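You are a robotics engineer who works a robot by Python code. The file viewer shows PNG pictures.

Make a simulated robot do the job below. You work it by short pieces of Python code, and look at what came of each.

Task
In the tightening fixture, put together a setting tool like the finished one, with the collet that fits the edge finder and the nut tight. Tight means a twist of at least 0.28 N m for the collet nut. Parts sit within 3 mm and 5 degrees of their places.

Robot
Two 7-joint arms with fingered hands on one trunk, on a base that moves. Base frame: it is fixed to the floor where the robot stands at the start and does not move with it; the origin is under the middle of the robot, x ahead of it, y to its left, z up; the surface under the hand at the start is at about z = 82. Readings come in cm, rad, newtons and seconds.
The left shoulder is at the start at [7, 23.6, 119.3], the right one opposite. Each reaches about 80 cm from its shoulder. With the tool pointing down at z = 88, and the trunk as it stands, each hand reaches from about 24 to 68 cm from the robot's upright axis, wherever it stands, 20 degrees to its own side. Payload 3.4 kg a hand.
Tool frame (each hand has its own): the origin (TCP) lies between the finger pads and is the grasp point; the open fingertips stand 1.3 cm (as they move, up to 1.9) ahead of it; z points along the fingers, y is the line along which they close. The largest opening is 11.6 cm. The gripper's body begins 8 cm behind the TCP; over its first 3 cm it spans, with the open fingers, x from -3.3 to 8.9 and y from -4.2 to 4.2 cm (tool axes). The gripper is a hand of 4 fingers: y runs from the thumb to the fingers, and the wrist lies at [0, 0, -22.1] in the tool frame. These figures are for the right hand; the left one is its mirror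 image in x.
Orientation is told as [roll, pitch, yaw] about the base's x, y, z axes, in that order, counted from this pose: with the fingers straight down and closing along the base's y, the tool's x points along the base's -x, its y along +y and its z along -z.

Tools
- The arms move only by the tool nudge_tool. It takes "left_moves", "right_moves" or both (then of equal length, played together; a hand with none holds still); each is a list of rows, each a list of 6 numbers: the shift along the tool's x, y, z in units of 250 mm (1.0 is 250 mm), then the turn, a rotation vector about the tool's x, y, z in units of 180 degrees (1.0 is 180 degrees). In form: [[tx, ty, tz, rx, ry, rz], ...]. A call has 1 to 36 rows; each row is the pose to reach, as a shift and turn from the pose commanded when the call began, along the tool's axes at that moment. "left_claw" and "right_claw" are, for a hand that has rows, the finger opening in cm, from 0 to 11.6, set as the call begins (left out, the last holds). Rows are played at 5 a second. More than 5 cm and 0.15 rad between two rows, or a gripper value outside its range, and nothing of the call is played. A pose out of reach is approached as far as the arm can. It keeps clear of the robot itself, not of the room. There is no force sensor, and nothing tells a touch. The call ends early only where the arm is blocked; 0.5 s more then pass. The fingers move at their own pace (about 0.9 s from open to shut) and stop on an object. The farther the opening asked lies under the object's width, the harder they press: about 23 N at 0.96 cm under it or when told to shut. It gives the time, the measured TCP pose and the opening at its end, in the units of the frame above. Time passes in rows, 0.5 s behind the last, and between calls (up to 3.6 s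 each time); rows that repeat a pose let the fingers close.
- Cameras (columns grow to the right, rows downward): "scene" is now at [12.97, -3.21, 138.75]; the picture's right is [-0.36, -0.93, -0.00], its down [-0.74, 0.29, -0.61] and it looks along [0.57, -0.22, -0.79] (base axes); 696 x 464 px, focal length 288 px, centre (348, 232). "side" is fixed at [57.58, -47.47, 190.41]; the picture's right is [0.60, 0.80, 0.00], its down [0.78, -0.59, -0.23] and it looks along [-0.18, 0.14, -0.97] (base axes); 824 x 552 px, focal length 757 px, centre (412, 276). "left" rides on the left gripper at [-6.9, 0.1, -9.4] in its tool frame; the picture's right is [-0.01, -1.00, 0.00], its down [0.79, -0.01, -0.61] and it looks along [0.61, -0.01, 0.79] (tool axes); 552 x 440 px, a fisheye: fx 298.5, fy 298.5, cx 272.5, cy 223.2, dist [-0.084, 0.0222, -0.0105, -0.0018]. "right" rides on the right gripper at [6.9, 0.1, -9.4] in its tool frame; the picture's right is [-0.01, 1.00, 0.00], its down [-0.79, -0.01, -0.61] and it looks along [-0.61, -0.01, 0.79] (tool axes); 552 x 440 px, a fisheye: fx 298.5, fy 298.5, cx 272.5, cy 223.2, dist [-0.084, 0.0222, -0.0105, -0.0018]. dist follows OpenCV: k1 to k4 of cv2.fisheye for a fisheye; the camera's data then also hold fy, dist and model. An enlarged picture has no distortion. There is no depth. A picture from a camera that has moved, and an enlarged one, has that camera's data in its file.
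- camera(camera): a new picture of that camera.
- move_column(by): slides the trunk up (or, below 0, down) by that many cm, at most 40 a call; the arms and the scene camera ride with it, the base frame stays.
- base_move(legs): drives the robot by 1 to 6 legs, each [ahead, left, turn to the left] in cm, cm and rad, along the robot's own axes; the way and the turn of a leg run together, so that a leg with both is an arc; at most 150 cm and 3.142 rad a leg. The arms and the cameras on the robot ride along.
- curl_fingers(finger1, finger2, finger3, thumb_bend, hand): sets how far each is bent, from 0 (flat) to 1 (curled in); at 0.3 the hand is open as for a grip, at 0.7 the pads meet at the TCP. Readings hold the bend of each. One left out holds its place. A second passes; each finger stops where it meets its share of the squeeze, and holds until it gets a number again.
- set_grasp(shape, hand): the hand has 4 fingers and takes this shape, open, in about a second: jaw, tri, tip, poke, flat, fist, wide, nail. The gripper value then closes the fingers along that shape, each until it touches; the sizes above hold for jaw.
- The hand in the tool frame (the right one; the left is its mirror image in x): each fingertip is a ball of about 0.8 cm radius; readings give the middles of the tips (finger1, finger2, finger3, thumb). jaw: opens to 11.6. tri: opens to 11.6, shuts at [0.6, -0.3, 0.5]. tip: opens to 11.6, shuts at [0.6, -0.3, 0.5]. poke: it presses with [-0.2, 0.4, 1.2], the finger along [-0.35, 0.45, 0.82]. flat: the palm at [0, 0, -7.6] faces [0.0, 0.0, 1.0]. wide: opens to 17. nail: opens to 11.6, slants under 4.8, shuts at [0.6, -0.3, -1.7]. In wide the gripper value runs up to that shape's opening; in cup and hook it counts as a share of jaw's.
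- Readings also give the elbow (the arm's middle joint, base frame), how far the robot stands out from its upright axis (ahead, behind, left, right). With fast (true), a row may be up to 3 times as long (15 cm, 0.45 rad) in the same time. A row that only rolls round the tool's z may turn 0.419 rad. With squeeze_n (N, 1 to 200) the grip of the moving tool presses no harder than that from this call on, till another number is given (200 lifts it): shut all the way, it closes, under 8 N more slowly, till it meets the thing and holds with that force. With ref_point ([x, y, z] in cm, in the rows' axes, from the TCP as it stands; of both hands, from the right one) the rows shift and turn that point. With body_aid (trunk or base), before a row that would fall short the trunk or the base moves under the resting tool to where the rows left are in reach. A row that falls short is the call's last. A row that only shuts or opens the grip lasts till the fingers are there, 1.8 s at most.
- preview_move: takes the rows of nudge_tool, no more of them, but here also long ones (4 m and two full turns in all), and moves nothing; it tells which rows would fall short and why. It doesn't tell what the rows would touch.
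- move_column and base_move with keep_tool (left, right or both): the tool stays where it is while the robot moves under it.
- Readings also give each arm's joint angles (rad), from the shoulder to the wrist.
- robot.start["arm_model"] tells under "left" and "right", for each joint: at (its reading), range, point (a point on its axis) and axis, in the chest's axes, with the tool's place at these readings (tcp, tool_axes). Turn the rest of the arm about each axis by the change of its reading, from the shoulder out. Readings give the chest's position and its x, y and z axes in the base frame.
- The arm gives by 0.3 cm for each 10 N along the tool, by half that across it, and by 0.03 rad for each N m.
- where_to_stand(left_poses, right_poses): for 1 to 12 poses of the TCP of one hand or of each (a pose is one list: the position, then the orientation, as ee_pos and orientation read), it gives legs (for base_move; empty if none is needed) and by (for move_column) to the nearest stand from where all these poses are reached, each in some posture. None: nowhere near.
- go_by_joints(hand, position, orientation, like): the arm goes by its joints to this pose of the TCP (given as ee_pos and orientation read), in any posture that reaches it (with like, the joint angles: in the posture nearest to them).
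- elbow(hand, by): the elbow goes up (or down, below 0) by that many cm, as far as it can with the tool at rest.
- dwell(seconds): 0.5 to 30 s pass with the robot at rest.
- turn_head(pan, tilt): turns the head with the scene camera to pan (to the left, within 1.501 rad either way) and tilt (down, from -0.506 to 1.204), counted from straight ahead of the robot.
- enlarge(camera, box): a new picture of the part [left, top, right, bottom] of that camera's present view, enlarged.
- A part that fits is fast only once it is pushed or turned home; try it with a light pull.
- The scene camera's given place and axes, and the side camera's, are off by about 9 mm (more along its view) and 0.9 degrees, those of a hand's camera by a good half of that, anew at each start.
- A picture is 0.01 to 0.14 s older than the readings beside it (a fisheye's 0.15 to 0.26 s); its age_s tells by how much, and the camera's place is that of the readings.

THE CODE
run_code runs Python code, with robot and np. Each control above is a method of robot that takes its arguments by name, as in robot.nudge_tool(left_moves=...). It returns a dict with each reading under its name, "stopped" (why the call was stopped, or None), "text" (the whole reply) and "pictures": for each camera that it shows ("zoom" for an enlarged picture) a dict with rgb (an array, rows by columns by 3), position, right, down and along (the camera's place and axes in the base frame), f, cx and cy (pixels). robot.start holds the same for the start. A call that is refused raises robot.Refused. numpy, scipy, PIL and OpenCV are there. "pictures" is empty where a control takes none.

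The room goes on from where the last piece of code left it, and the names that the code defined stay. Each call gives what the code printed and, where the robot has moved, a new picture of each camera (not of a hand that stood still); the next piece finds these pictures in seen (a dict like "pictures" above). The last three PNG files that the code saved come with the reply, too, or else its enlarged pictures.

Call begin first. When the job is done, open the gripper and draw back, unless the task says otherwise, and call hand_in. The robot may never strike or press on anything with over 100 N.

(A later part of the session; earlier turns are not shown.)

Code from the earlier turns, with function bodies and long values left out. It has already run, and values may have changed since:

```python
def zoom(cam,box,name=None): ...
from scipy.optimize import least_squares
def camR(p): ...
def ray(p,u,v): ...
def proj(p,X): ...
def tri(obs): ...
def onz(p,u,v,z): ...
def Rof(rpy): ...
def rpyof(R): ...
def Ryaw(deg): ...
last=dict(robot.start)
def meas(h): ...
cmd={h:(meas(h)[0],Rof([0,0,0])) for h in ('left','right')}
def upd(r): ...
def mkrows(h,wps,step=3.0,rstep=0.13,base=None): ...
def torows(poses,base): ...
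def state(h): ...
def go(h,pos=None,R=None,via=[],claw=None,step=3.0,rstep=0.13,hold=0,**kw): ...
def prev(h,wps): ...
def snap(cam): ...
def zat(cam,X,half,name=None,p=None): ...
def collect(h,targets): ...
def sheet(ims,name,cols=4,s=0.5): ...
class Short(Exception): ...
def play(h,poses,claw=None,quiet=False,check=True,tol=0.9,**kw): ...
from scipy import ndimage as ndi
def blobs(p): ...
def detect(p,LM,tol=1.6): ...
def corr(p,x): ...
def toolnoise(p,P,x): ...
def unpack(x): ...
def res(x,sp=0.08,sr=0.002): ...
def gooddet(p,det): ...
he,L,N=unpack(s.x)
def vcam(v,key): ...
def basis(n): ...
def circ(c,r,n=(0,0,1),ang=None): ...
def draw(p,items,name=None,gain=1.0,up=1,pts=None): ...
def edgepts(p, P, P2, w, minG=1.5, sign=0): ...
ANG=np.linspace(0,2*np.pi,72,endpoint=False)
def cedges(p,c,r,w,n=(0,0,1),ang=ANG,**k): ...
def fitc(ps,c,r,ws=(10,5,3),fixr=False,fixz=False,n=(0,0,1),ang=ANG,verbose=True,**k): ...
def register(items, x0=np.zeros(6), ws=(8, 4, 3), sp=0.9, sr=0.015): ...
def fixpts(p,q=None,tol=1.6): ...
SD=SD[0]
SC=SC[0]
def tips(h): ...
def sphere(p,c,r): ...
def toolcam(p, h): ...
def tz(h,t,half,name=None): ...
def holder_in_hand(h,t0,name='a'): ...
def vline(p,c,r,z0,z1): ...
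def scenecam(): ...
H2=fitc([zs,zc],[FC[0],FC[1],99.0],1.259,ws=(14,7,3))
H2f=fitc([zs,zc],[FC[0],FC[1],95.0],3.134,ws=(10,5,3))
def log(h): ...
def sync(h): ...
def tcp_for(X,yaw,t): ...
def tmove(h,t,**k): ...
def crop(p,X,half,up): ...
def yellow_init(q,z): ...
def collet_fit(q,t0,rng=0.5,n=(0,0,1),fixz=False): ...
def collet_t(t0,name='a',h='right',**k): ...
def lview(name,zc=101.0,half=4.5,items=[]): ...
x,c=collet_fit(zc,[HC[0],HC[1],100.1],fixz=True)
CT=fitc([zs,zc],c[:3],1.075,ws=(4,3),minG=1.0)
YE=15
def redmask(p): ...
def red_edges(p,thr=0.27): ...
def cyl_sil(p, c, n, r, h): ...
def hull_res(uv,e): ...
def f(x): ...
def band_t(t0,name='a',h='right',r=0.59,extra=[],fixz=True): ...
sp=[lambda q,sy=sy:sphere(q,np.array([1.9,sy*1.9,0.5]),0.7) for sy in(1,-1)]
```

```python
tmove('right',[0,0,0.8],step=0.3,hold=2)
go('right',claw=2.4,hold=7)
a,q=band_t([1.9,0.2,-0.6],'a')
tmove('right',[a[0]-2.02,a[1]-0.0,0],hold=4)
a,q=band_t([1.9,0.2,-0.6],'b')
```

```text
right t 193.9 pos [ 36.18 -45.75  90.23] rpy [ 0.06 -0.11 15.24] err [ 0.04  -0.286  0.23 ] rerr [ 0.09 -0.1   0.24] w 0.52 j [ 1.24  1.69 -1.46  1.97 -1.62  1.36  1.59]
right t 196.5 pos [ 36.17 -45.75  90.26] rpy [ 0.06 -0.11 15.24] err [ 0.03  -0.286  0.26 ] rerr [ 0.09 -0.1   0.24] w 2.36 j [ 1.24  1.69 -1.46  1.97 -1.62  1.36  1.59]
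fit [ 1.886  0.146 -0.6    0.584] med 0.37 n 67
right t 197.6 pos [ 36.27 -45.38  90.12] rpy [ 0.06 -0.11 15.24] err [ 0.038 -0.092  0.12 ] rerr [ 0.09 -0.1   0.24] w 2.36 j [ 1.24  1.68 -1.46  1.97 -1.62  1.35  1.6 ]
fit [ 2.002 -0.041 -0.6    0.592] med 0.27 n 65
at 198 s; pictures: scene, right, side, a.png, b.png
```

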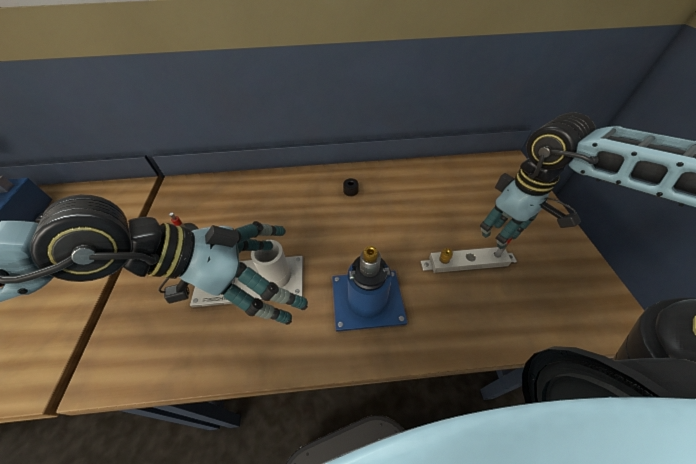

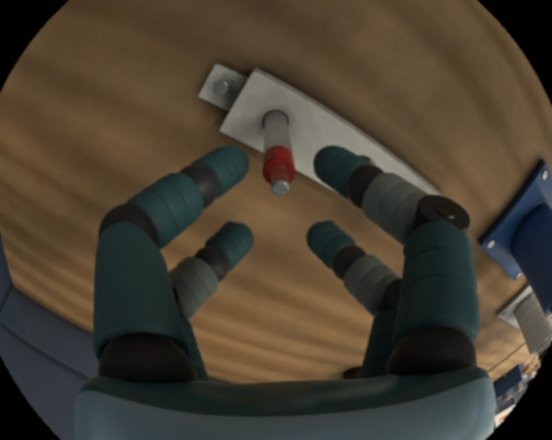

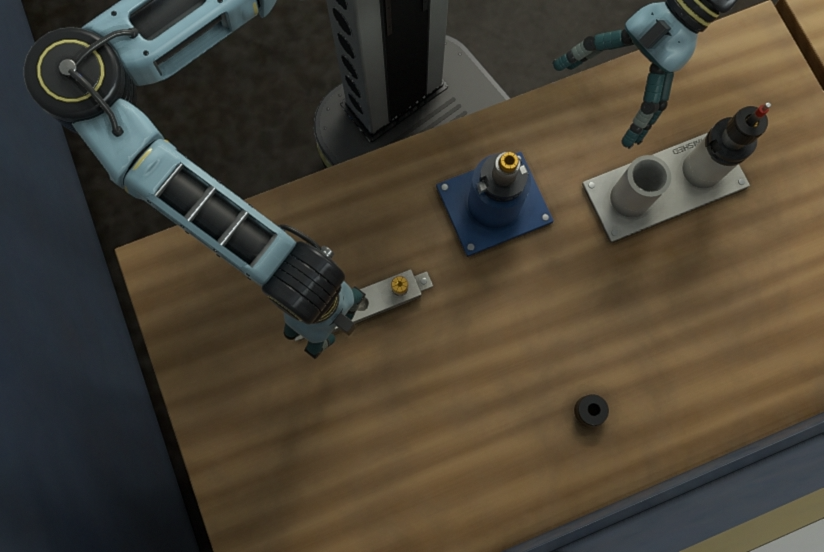

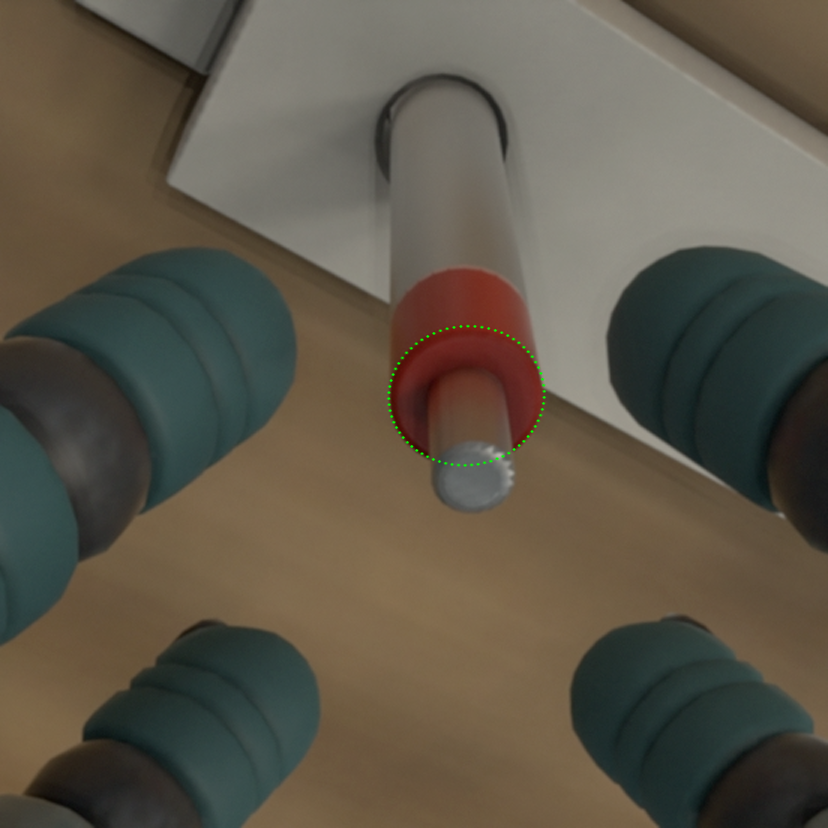

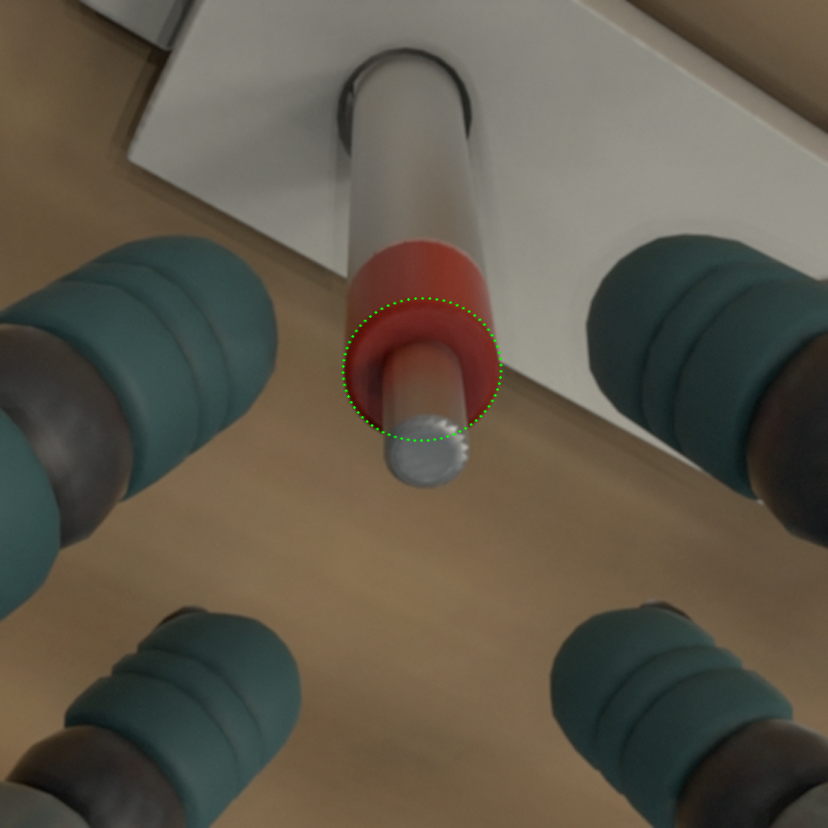

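```python
go('right',claw=0,hold=7,squeeze_n=7.5); print(tips('right'))
a,q=band_t([1.9,0.2,-0.6],'a')
```

```text
right t 200.0 pos [ 36.27 -45.38  90.12] rpy [ 0.06 -0.11 15.24] err [ 0.038 -0.092  0.12 ] rerr [ 0.09 -0.1   0.24] w 0.29 j [ 1.24  1.68 -1.46  1.97 -1.62  1.35  1.6 ]
[[ 1.87  1.27  0.41]
 [-1.9   0.51  0.49]
 [-1.88 -0.65  0.37]
 [ 1.88 -0.95  0.48]]
fit [ 1.974  0.168 -0.6    0.595] med 0.45 n 60
at 200 s; pictures: scene, right, side, a.png
```

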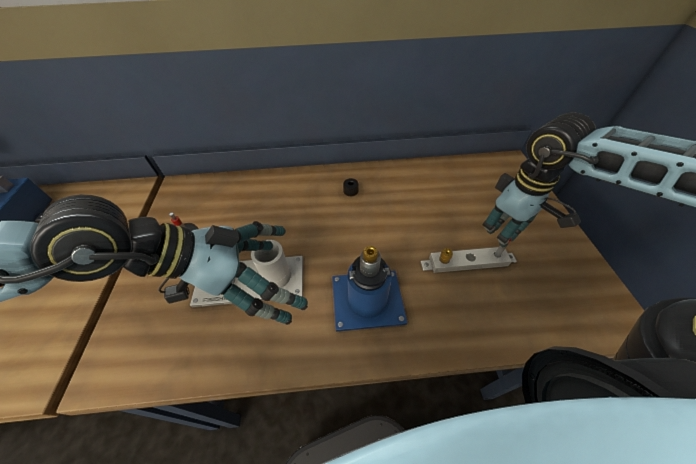

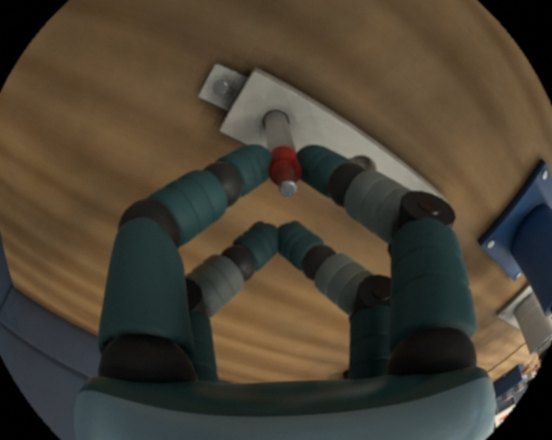

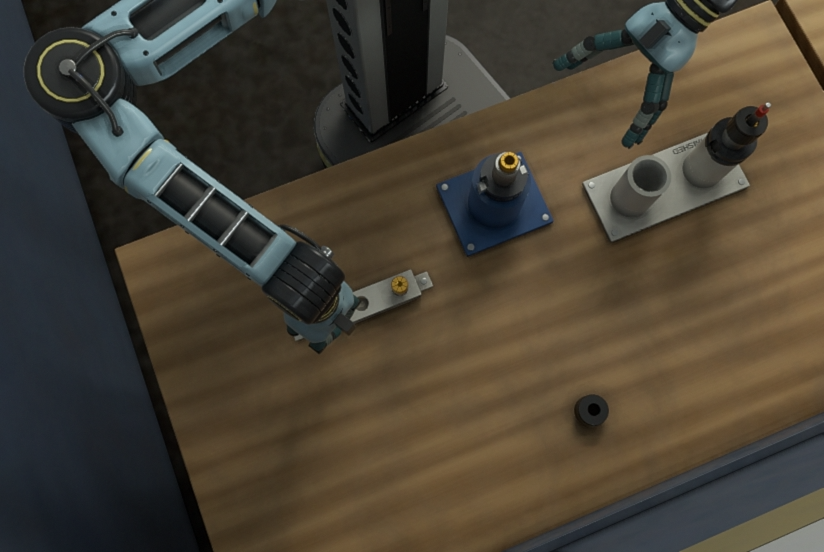

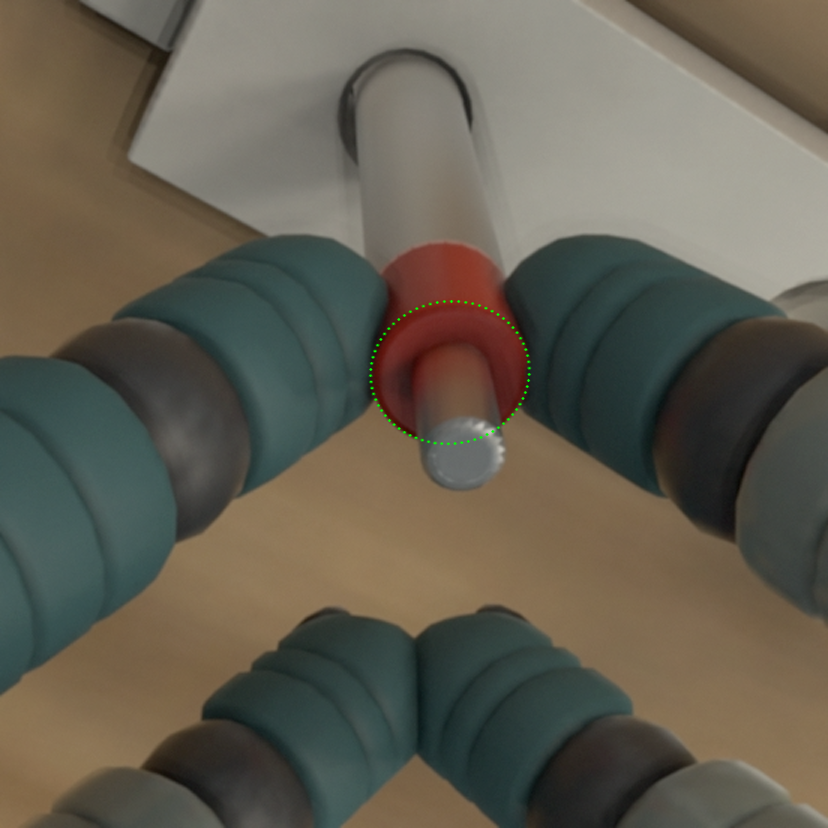

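```python
p0=cmd['right'][0].copy()
tE=[1.97,0.15,0.5]
pE=tcp_for([CT[0],CT[1],109.3],YE,tE)
poses=mkrows('right',[(p0+[0,0,2.4],Ryaw(YE))],step=0.6)
poses+=mkrows('right',[(p0+[0,0,6],Ryaw(YE))],step=1.2,base=poses[-1])
poses+=mkrows('right',[(np.array([pE[0],-30,110]),Ryaw(YE))],step=2.2,base=poses[-1])
poses+=mkrows('right',[(pE+[0,-2,0],Ryaw(YE))],step=2.0,base=poses[-1])
poses+=mkrows('right',[(pE,Ryaw(YE))],step=0.7,base=poses[-1]); poses+=[poses[-1]]*2
print(len(poses))
play('right',poses)
a,q=band_t([1.9,0.2,-0.6],'a')
zl=lview('b',104.5,7)
```

```text
29
right t 206.6 pos [ 37.89 -14.84 109.77] rpy [ 0.06 -0.11 15.24] err [-0.022 -0.122 -0.03 ] rerr [ 0.09 -0.1   0.24] w 0.29 j [ 1.8   0.84 -1.37  2.07 -1.26  1.81  2.59]
fit [ 1.949  0.159 -0.6    0.585] med 0.63 n 60
at 207 s; pictures: scene, right, side, a.png, b.png
```

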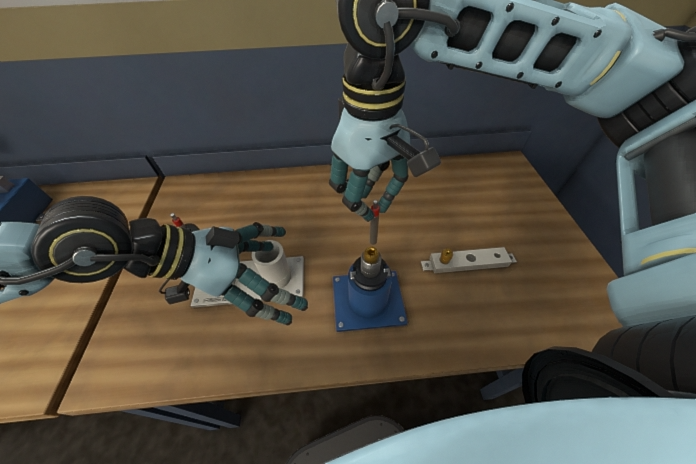

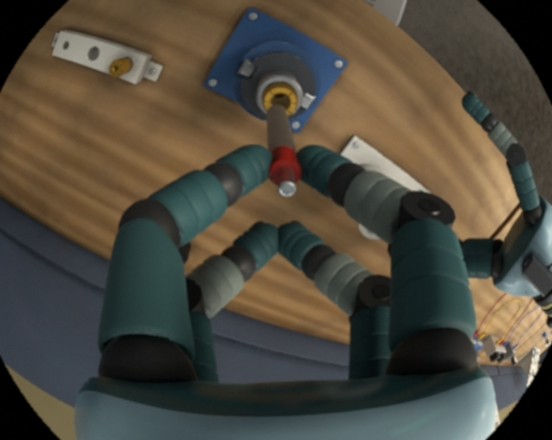

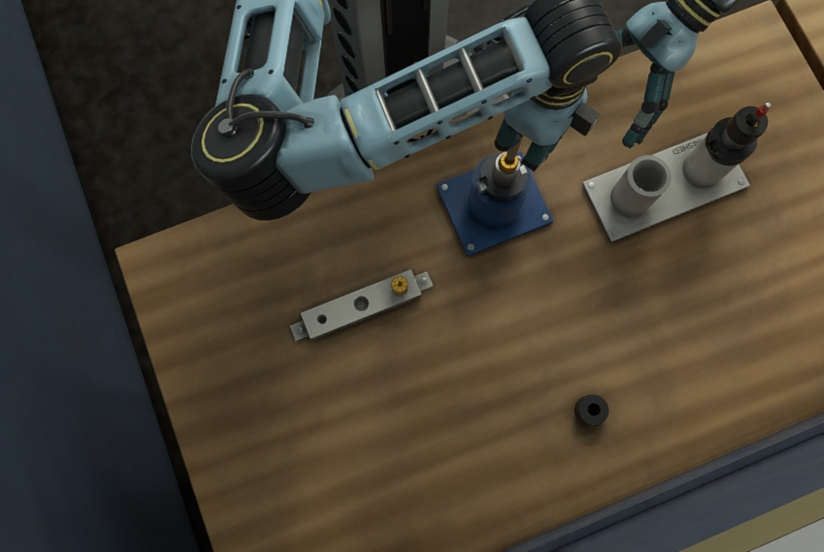

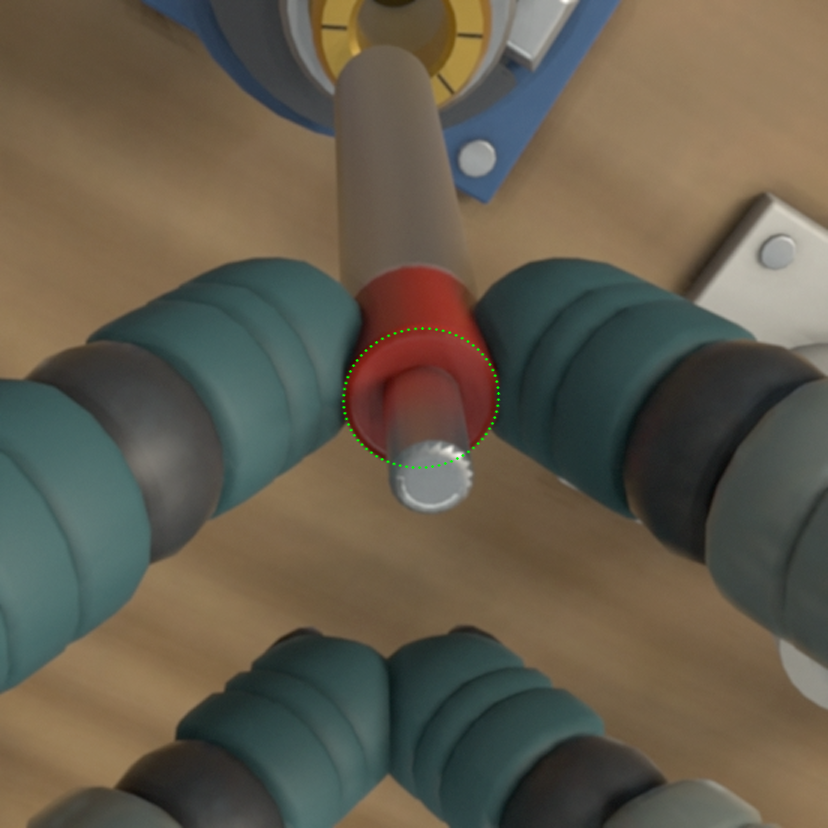

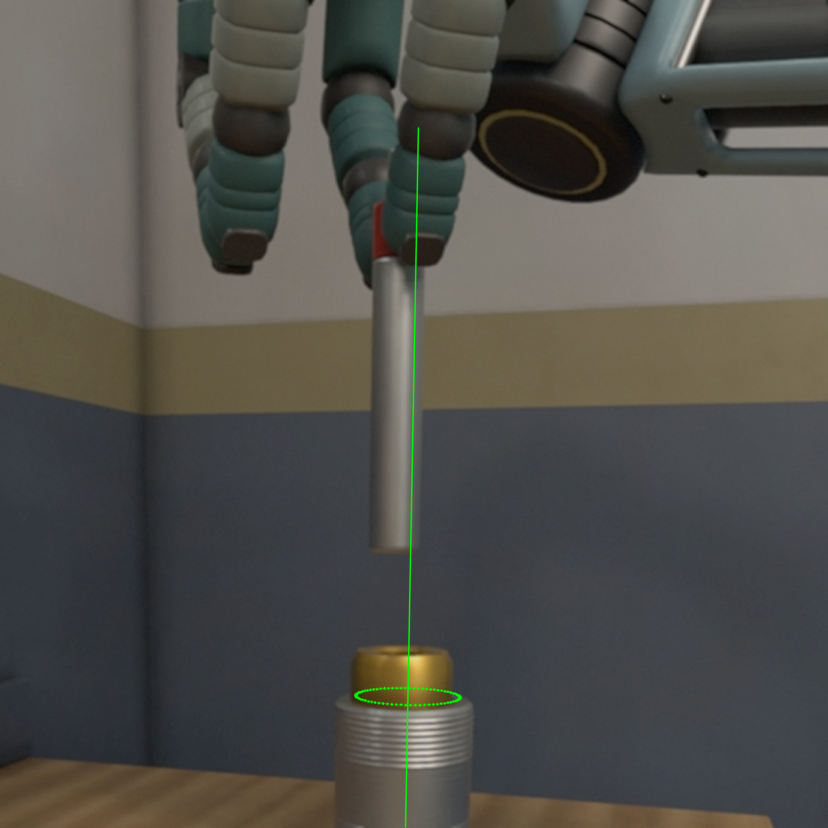

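```python
def sil_pts(p,c,n,r,ts,side):
    n=np.array(n,float)/np.linalg.norm(n); A=np.array(c)+np.outer(ts,n); v=A-p['position']; vp=v-np.outer(v@n,n); D=np.linalg.norm(vp,axis=1)[:,None]; u=vp/D
    s=np.cross(n,u); return A+r*(side*s*np.sqrt(1-(r/D)**2)-u*r/D)
def sil_edges(p,c,n,r,ts,w,**k):
    out=[]
    for side in(1,-1):
        i,e,nr=edgepts(p,sil_pts(p,c,n,r,ts,side),sil_pts(p,c,n,r,ts+0.02,side),w,**k); out.append((side,ts[i],e,nr))
    return out
def shifted(p,d):
    q=dict(p); q['cx']=p['cx']+d[0]; q['cy']=p['cy']+d[1]; return q
def reg_on(p,circles=[],cyls=[],ws=(8,4,3)):
    d=np.zeros(2)
    for w in ws:
        q=shifted(p,d); E=[(c,)+cedges(q,c[:3],c[3],w) for c in circles]; S=[(c,sil_edges(q,c[0],[0,0,1],c[1],c[2],w)) for c in cyls]
        if '_f' in q: p['_f']=q['_f']
        def f(y):
            q=shifted(p,y); o=[np.sum((proj(q,circ(c[:3],c[3],ang=a))-e)*nr,1) for c,a,e,nr in E if len(a)]
            o+=[3*np.sum((proj(q,sil_pts(q,c[0],[0,0,1],c[1],t,sd))-e)*nr,1) for c,ss in S for sd,t,e,nr in ss if len(t)]
            return np.r_[np.concatenate(o),y*0.05]
        d=least_squares(f,d,loss='cauchy',f_scale=max(1,w/4)).x
    return shifted(p,d),d
def rod_fit(ps,x0,zb,ts,ws=(12,6,3),r=0.59):
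    x=np.array(x0,float)
    for w in ws:
        S=[(p,sil_edges(p,[x[0],x[1],zb],[x[2],x[3],1],r,ts,w,minG=1.0)) for p in ps]
        def f(y): return np.concatenate([np.sum((proj(p,sil_pts(p,[y[0],y[1],zb],[y[2],y[3],1],r,t,sd))-e)*nr,1) for p,ss in S for sd,t,e,nr in ss if len(t)])
        s=least_squares(f,x,loss='cauchy',f_scale=max(1,w/4)); x=s.x
    print('rod: end offset from collet',x[:2]-CT[:2],'tilt deg',np.degrees(x[2:]),'med',np.median(abs(s.fun)).round(2),len(s.fun)); return x
def rod_views(zc_=103.5,half=5.5):
    X=[CT[0],CT[1],zc_]
    pl,d1=reg_on(corr(zat('left',X,half),he['left']),[H2f],[([CT[0],CT[1],99.2],1.2,np.linspace(0,0.5,8)),([H2[0],H2[1],95.4],1.6,np.linspace(0,1.9,12))])
    pc,d2=reg_on(corr(zat('scene',X,half),SC),[CT,H2f])
    pd,d3=reg_on(corr(zat('side',X,half),SD),[CT,H2f])
    print('shifts',d1,d2,d3); return [pl,pc,pd]
def rod_draw(ps,x,zb,ts,name):
    ims=[]
    for p in ps:
        c=[x[0],x[1],zb];n=[x[2],x[3],1]
        q=crop(p,[CT[0],CT[1],zb+1],4.5,1.0*620/(9*p['f']/np.linalg.norm(p['position']-CT[:3])))
        ims.append(draw(q,[sil_pts(q,c,n,0.59,ts,1),sil_pts(q,c,n,0.59,ts,-1),circ(c,0.59,n,ANG[::3]),circ(CT[:3],CT[3],ang=ANG[::2])],gain=1.3))
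    sheet(ims,name,cols=3,s=1)
ps=rod_views(); ts=np.linspace(0.3,4.5,22)
x=rod_fit(ps[:2],[CT[0]+0.2,CT[1]-0.25,0,0.02],102.45,ts); rod_draw(ps,x,102.45,ts,'a')
```

```text
Traceback (most recent call last):
  File "code53", line 43, in <module>
    ps=rod_views(); ts=np.linspace(0.3,4.5,22)
  File "code53", line 32, in rod_views
    pl,d1=reg_on(corr(zat('left',X,half),he['left']),[H2f],[([CT[0],CT[1],99.2],1.2,np.linspace(0,0.5,8)),([H2[0],H2[1],95.4],1.6,np.linspace(0,1.9,12))])
          ~~~~~~^^^^^^^^^^^^^^^^^^^^^^^^^^^^^^^^^^^^^^^^^^^^^^^^^^^^^^^^^^^^^^^^^^^^^^^^^^^^^^^^^^^^^^^^^^^^^^^^^^^^^^^^^^^^^^^^^^^^^^^^^^^^^^^^^^^^^^^^^^
  File "code53", line 21, in reg_on
    d=least_squares(f,d,loss='cauchy',f_scale=max(1,w/4)).x
      ~~~~~~~~~~~~~^^^^^^^^^^^^^^^^^^^^^^^^^^^^^^^^^^^^^^
  File "code53", line 20, in f
    return np.r_[np.concatenate(o),y*0.05]
                 ~~~~~~~~~~~~~~^^^
ValueError: need at least one array to concatenate
at 207 s; pictures: 465_zoom.png
```

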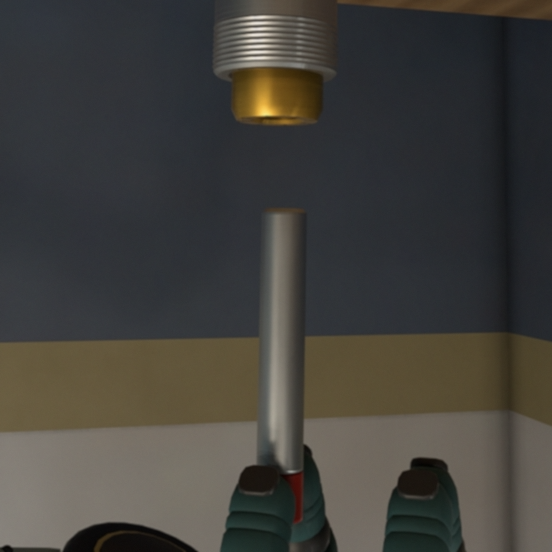

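```python
def reg_left(p):
    im=p['rgb'].astype(float); yel=ndi.gaussian_filter((im[...,0]-im[...,2])/(im[...,0]+im[...,2]+10),0.6)
    uv=proj(p,np.array([CT[0],CT[1],99.55]))[0]; sc=p['f']/np.linalg.norm(p['position']-CT[:3])
    us=[]
    for v in range(int(uv[1]-0.15*sc),int(uv[1]+0.15*sc)+1):
        u0=int(uv[0]-1.55*sc); row=yel[v,u0:int(uv[0]+1.55*sc)]; i=np.nonzero(row>0.08)[0]; us.append(((i[0]+i[-1]+1)/2+u0,i[-1]-i[0]+1))
    us=np.median(us,0); print('collet width',us[1]/sc); d=np.array([us[0]-uv[0],0]); return shifted(p,d),d
def rod_views(zc_=102.5,half=5.5):
    X=[CT[0],CT[1],zc_]
    pl,d1=reg_left(corr(zat('left',X,half),he['left']))
    pc,d2=reg_on(corr(zat('scene',X,half),SC),[CT,H2f])
    pd,d3=reg_on(corr(zat('side',X,half),SD),[CT,H2f])
    print('shifts',d1,d2,d3); return [pl,pc,pd]
ps=rod_views(); ts=np.linspace(0.3,4.5,22)
x=rod_fit(ps[:2],[CT[0]+0.2,CT[1]-0.25,0,0.02],102.45,ts); rod_draw(ps,x,102.45,ts,'a')
```

```text
collet width 2.476866294497341
shifts [2.943 0.   ] [-0.052  0.074] [-0.058 -0.064]
rod: end offset from collet [-0.138 -0.13 ] tilt deg [ 5.782 -1.768] med 0.26 63
at 207 s; pictures: a.png
```

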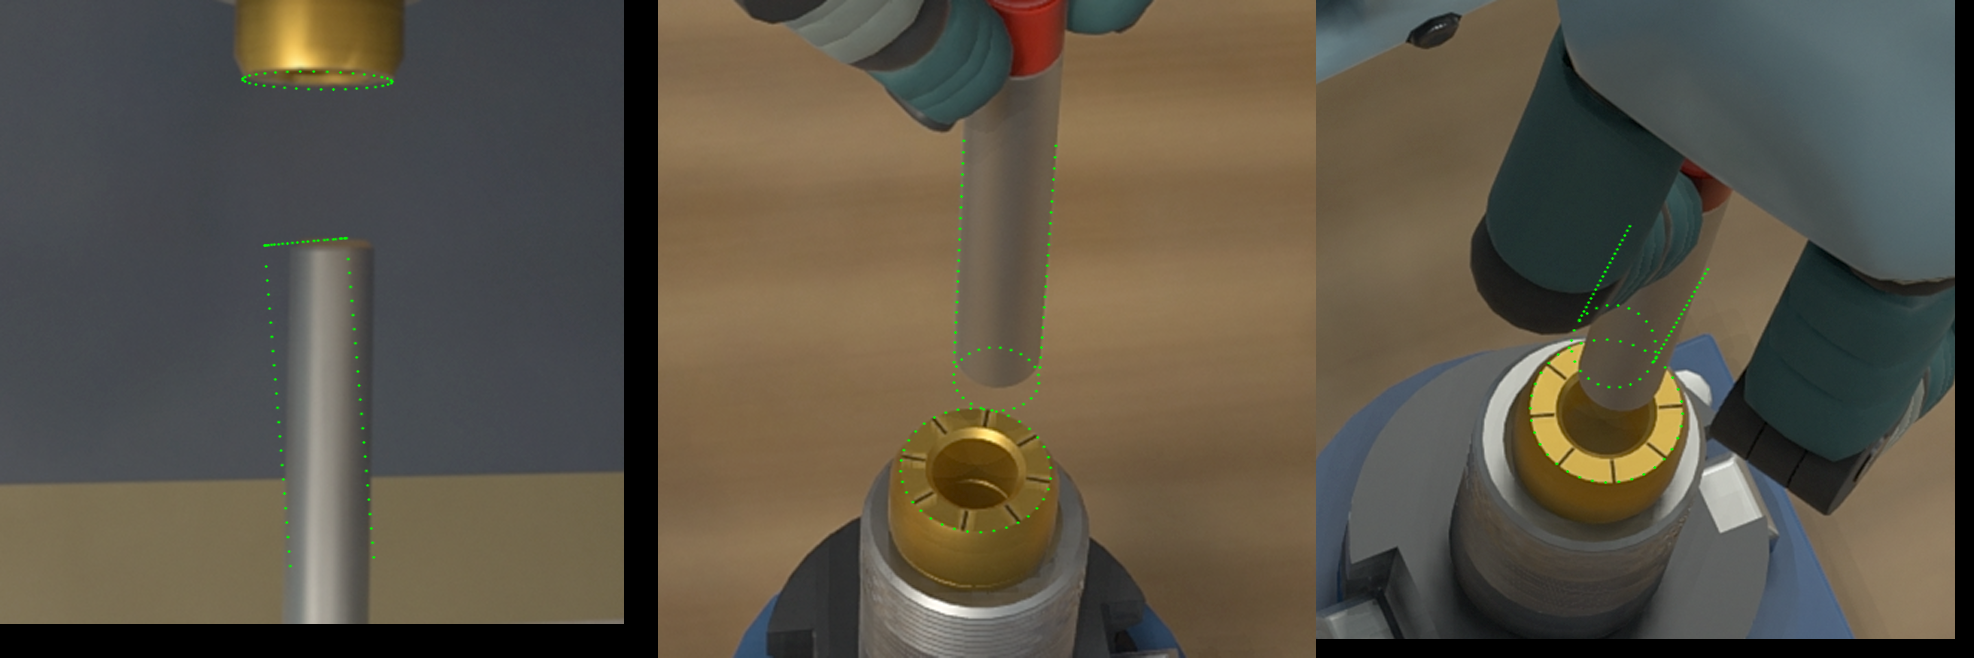

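```python
def chroma(p):
    q={k:v for k,v in p.items() if k!='_f'}; im=ndi.gaussian_filter(p['rgb'].astype(float),(0.9,0.9,0)); c=(im[...,2]-im[...,0])/(im.sum(2)+15)*600
    q['_f']=np.dstack([c,c,c]); return q
pcs=[chroma(p) for p in ps]
x=rod_fit(pcs[:2],[CT[0]+0.2,CT[1]-0.3,0,0.02],102.45,ts,ws=(6,4,3)); rod_draw(ps,x,102.45,ts,'a')
```

```text
rod: end offset from collet [ 0.204 -0.275] tilt deg [0.442 0.751] med 0.3 88
at 207 s; pictures: a.png
```

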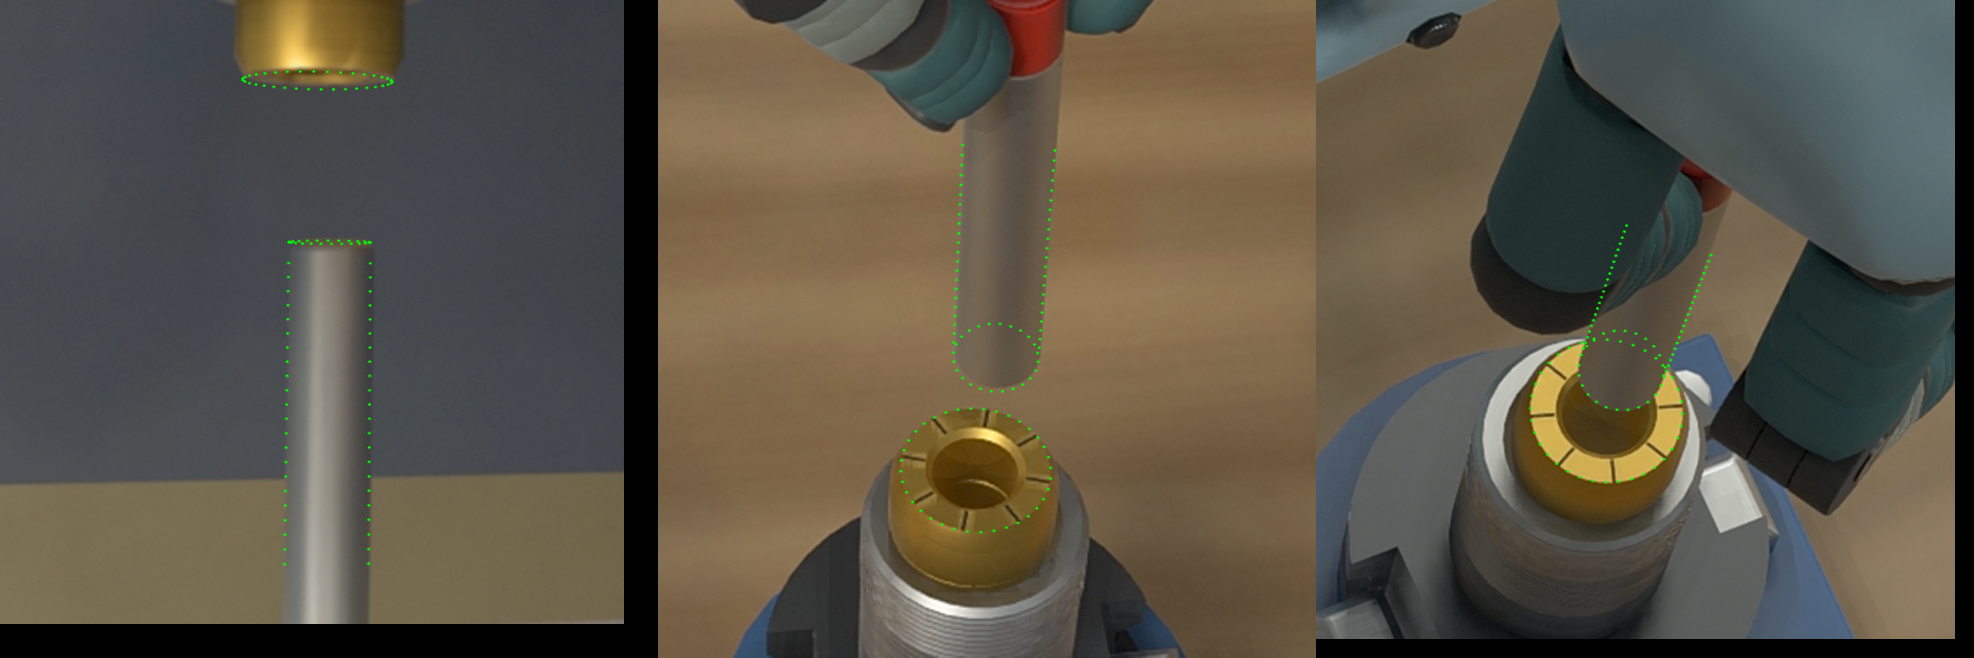

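```python
go('right',cmd['right'][0]+[-0.21,0.275,-1.9],step=0.7,hold=3)
ps=rod_views(); zb=100.57
x=rod_fit([chroma(p) for p in ps[:2]],[CT[0],CT[1],0.008,0.013],zb,np.linspace(0.8,4.5,22),ws=(9,5,3)); rod_draw(ps,x,zb,ts,'a')
```

```text
right t 207.8 pos [ 37.67 -14.68 107.97] rpy [ 0.06 -0.11 15.24] err [-0.032 -0.237  0.07 ] rerr [ 0.09 -0.1   0.24] w 0.29 j [ 1.77  0.85 -1.4   2.11 -1.29  1.78  2.6 ]
collet width 2.503442435346349
shifts [2.974 0.   ] [ 0.18  -0.467] [ 0.039 -0.031]
rod: end offset from collet [-0.102 -0.132] tilt deg [0.286 1.063] med 0.36 84
at 208 s; pictures: scene, right, side, a.png
```

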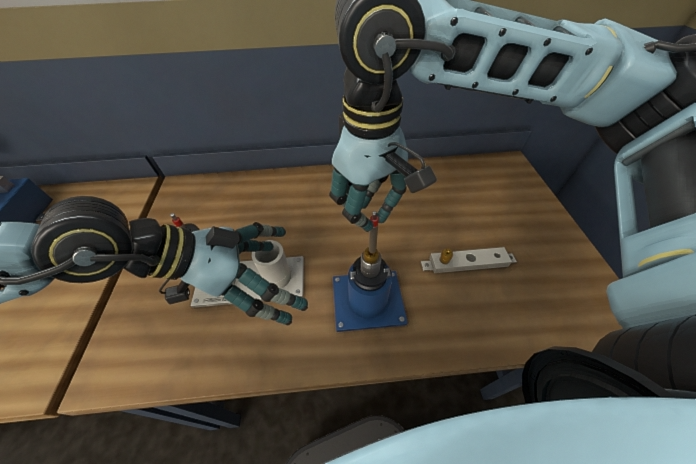

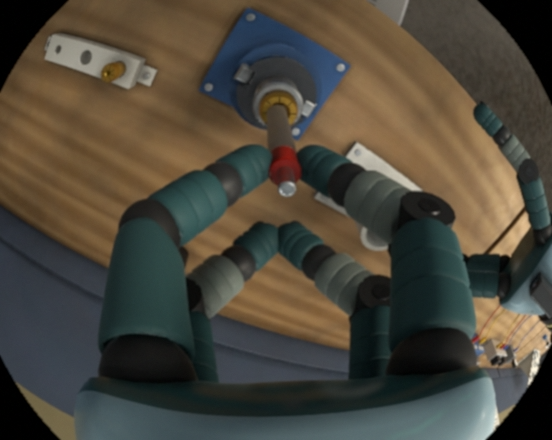

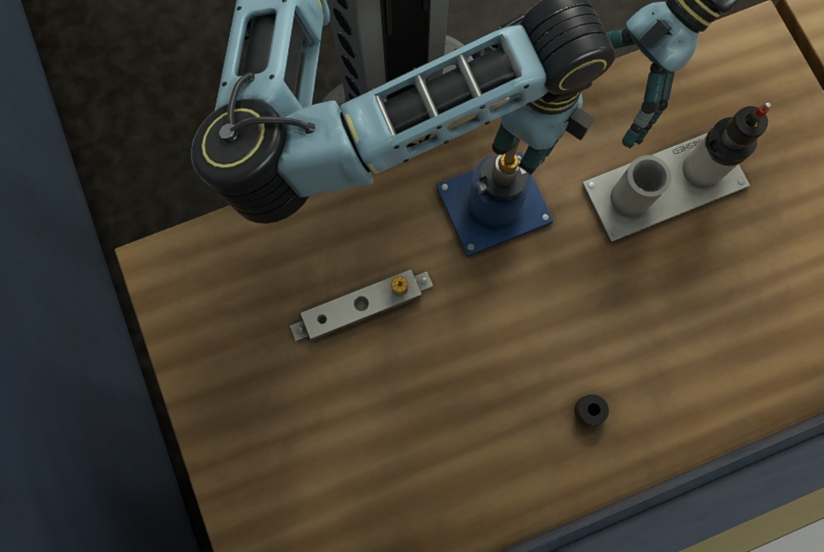

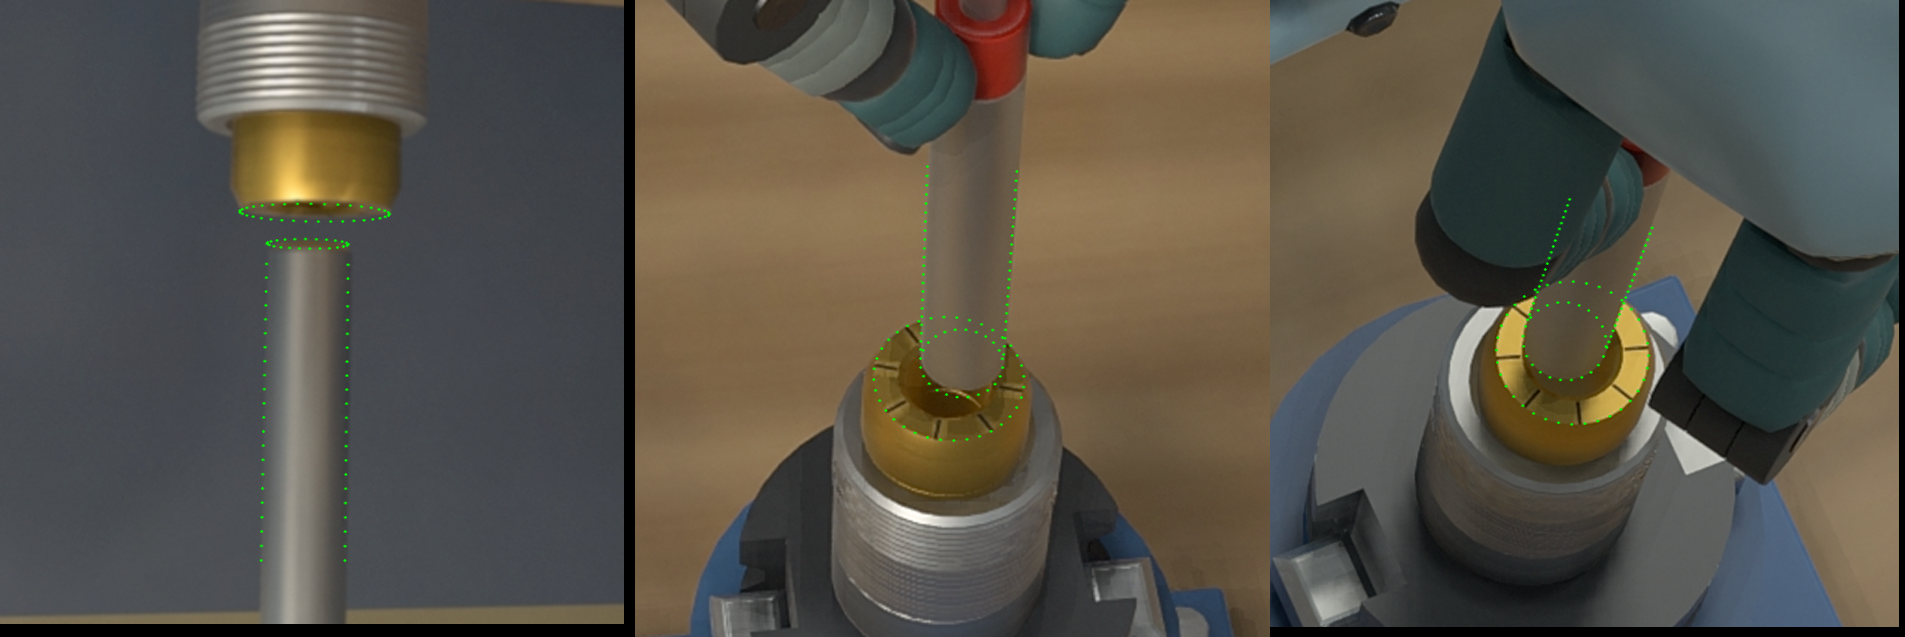

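```python
go('right',cmd['right'][0]+[0.08,0.12,-0.35],step=0.7,hold=3)
ps=rod_views(); zb=100.3
x=rod_fit([chroma(p) for p in ps[:2]],[CT[0],CT[1],0.006,0.016],zb,np.linspace(1.2,4.5,22),ws=(9,5,3)); rod_draw(ps,x,zb,ts,'a')
```

```text
right t 208.7 pos [ 37.69 -14.6  107.35] rpy [ 0.06 -0.11 15.24] err [-0.092 -0.277 -0.2  ] rerr [ 0.09 -0.1   0.24] w 0.29 j [ 1.76  0.85 -1.4   2.11 -1.3   1.77  2.6 ]
collet width 2.4768101349142335
shifts [2.486 0.   ] [ 0.249 -0.34 ] [ 0.033 -0.064]
rod: end offset from collet [-0.03  -0.007] tilt deg [-0.053  0.956] med 0.27 81
at 209 s; pictures: scene, right, side, a.png
```

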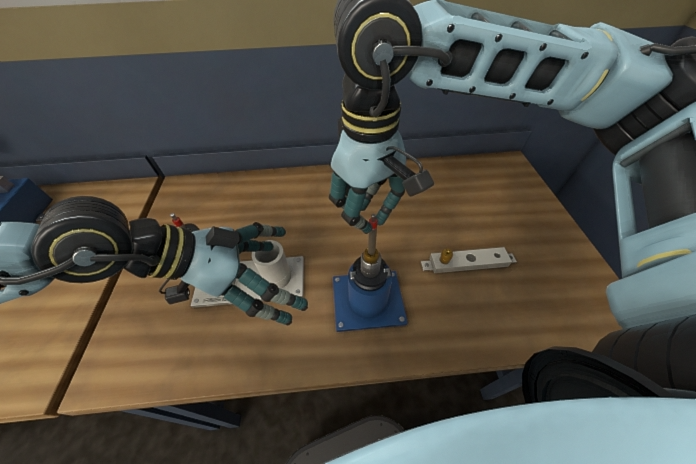

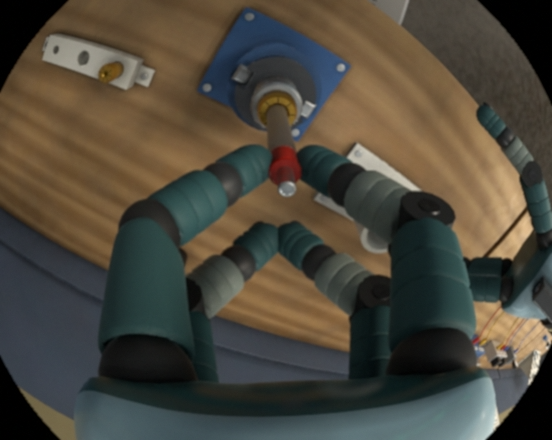

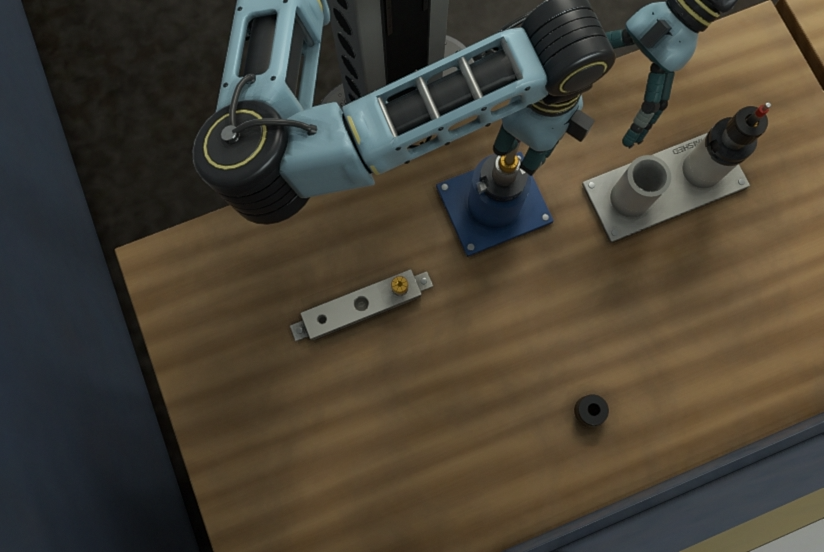

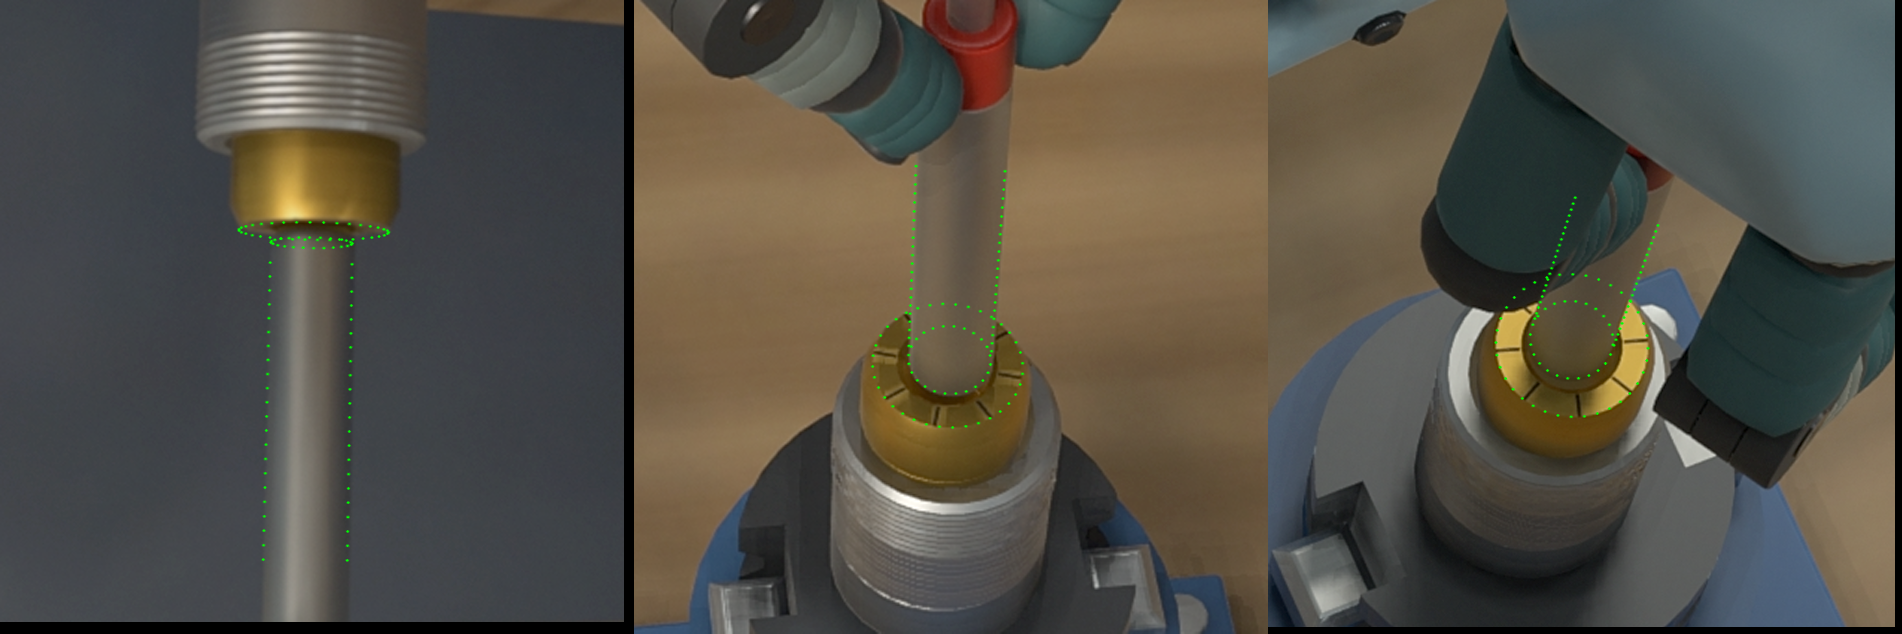

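```python
go('right',cmd['right'][0]+[0.02,0,-1.0],step=0.25,hold=2)
a,q=band_t([1.9,0.2,-0.6],'b')
ps=rod_views(); zb=100.3
x=rod_fit([chroma(p) for p in ps[:2]],[CT[0],CT[1],0.0,0.016],zb,np.linspace(1.2,4.0,22),ws=(9,5,3)); rod_draw(ps,x,zb,ts,'a')
```

```text
right t 210.2 pos [ 37.86 -14.43 106.62] rpy [ 0.06 -0.11 15.24] err [ 0.058 -0.107  0.07 ] rerr [ 0.09 -0.1   0.24] w 0.29 j [ 1.74  0.85 -1.41  2.12 -1.32  1.75  2.6 ]
fit [ 1.949  0.157 -0.6    0.584] med 0.59 n 59
collet width 2.476812438971532
shifts [3.568 0.   ] [-0.073 -0.254] [ 0.003 -0.056]
code53:4: RuntimeWarning: invalid value encountered in sqrt
  s=np.cross(n,u); return A+r*(side*s*np.sqrt(1-(r/D)**2)-u*r/D)
rod: end offset from collet [-0.009  0.09 ] tilt deg [0.626 1.337] med 0.35 84
at 210 s; pictures: scene, right, side, b.png, a.png
```

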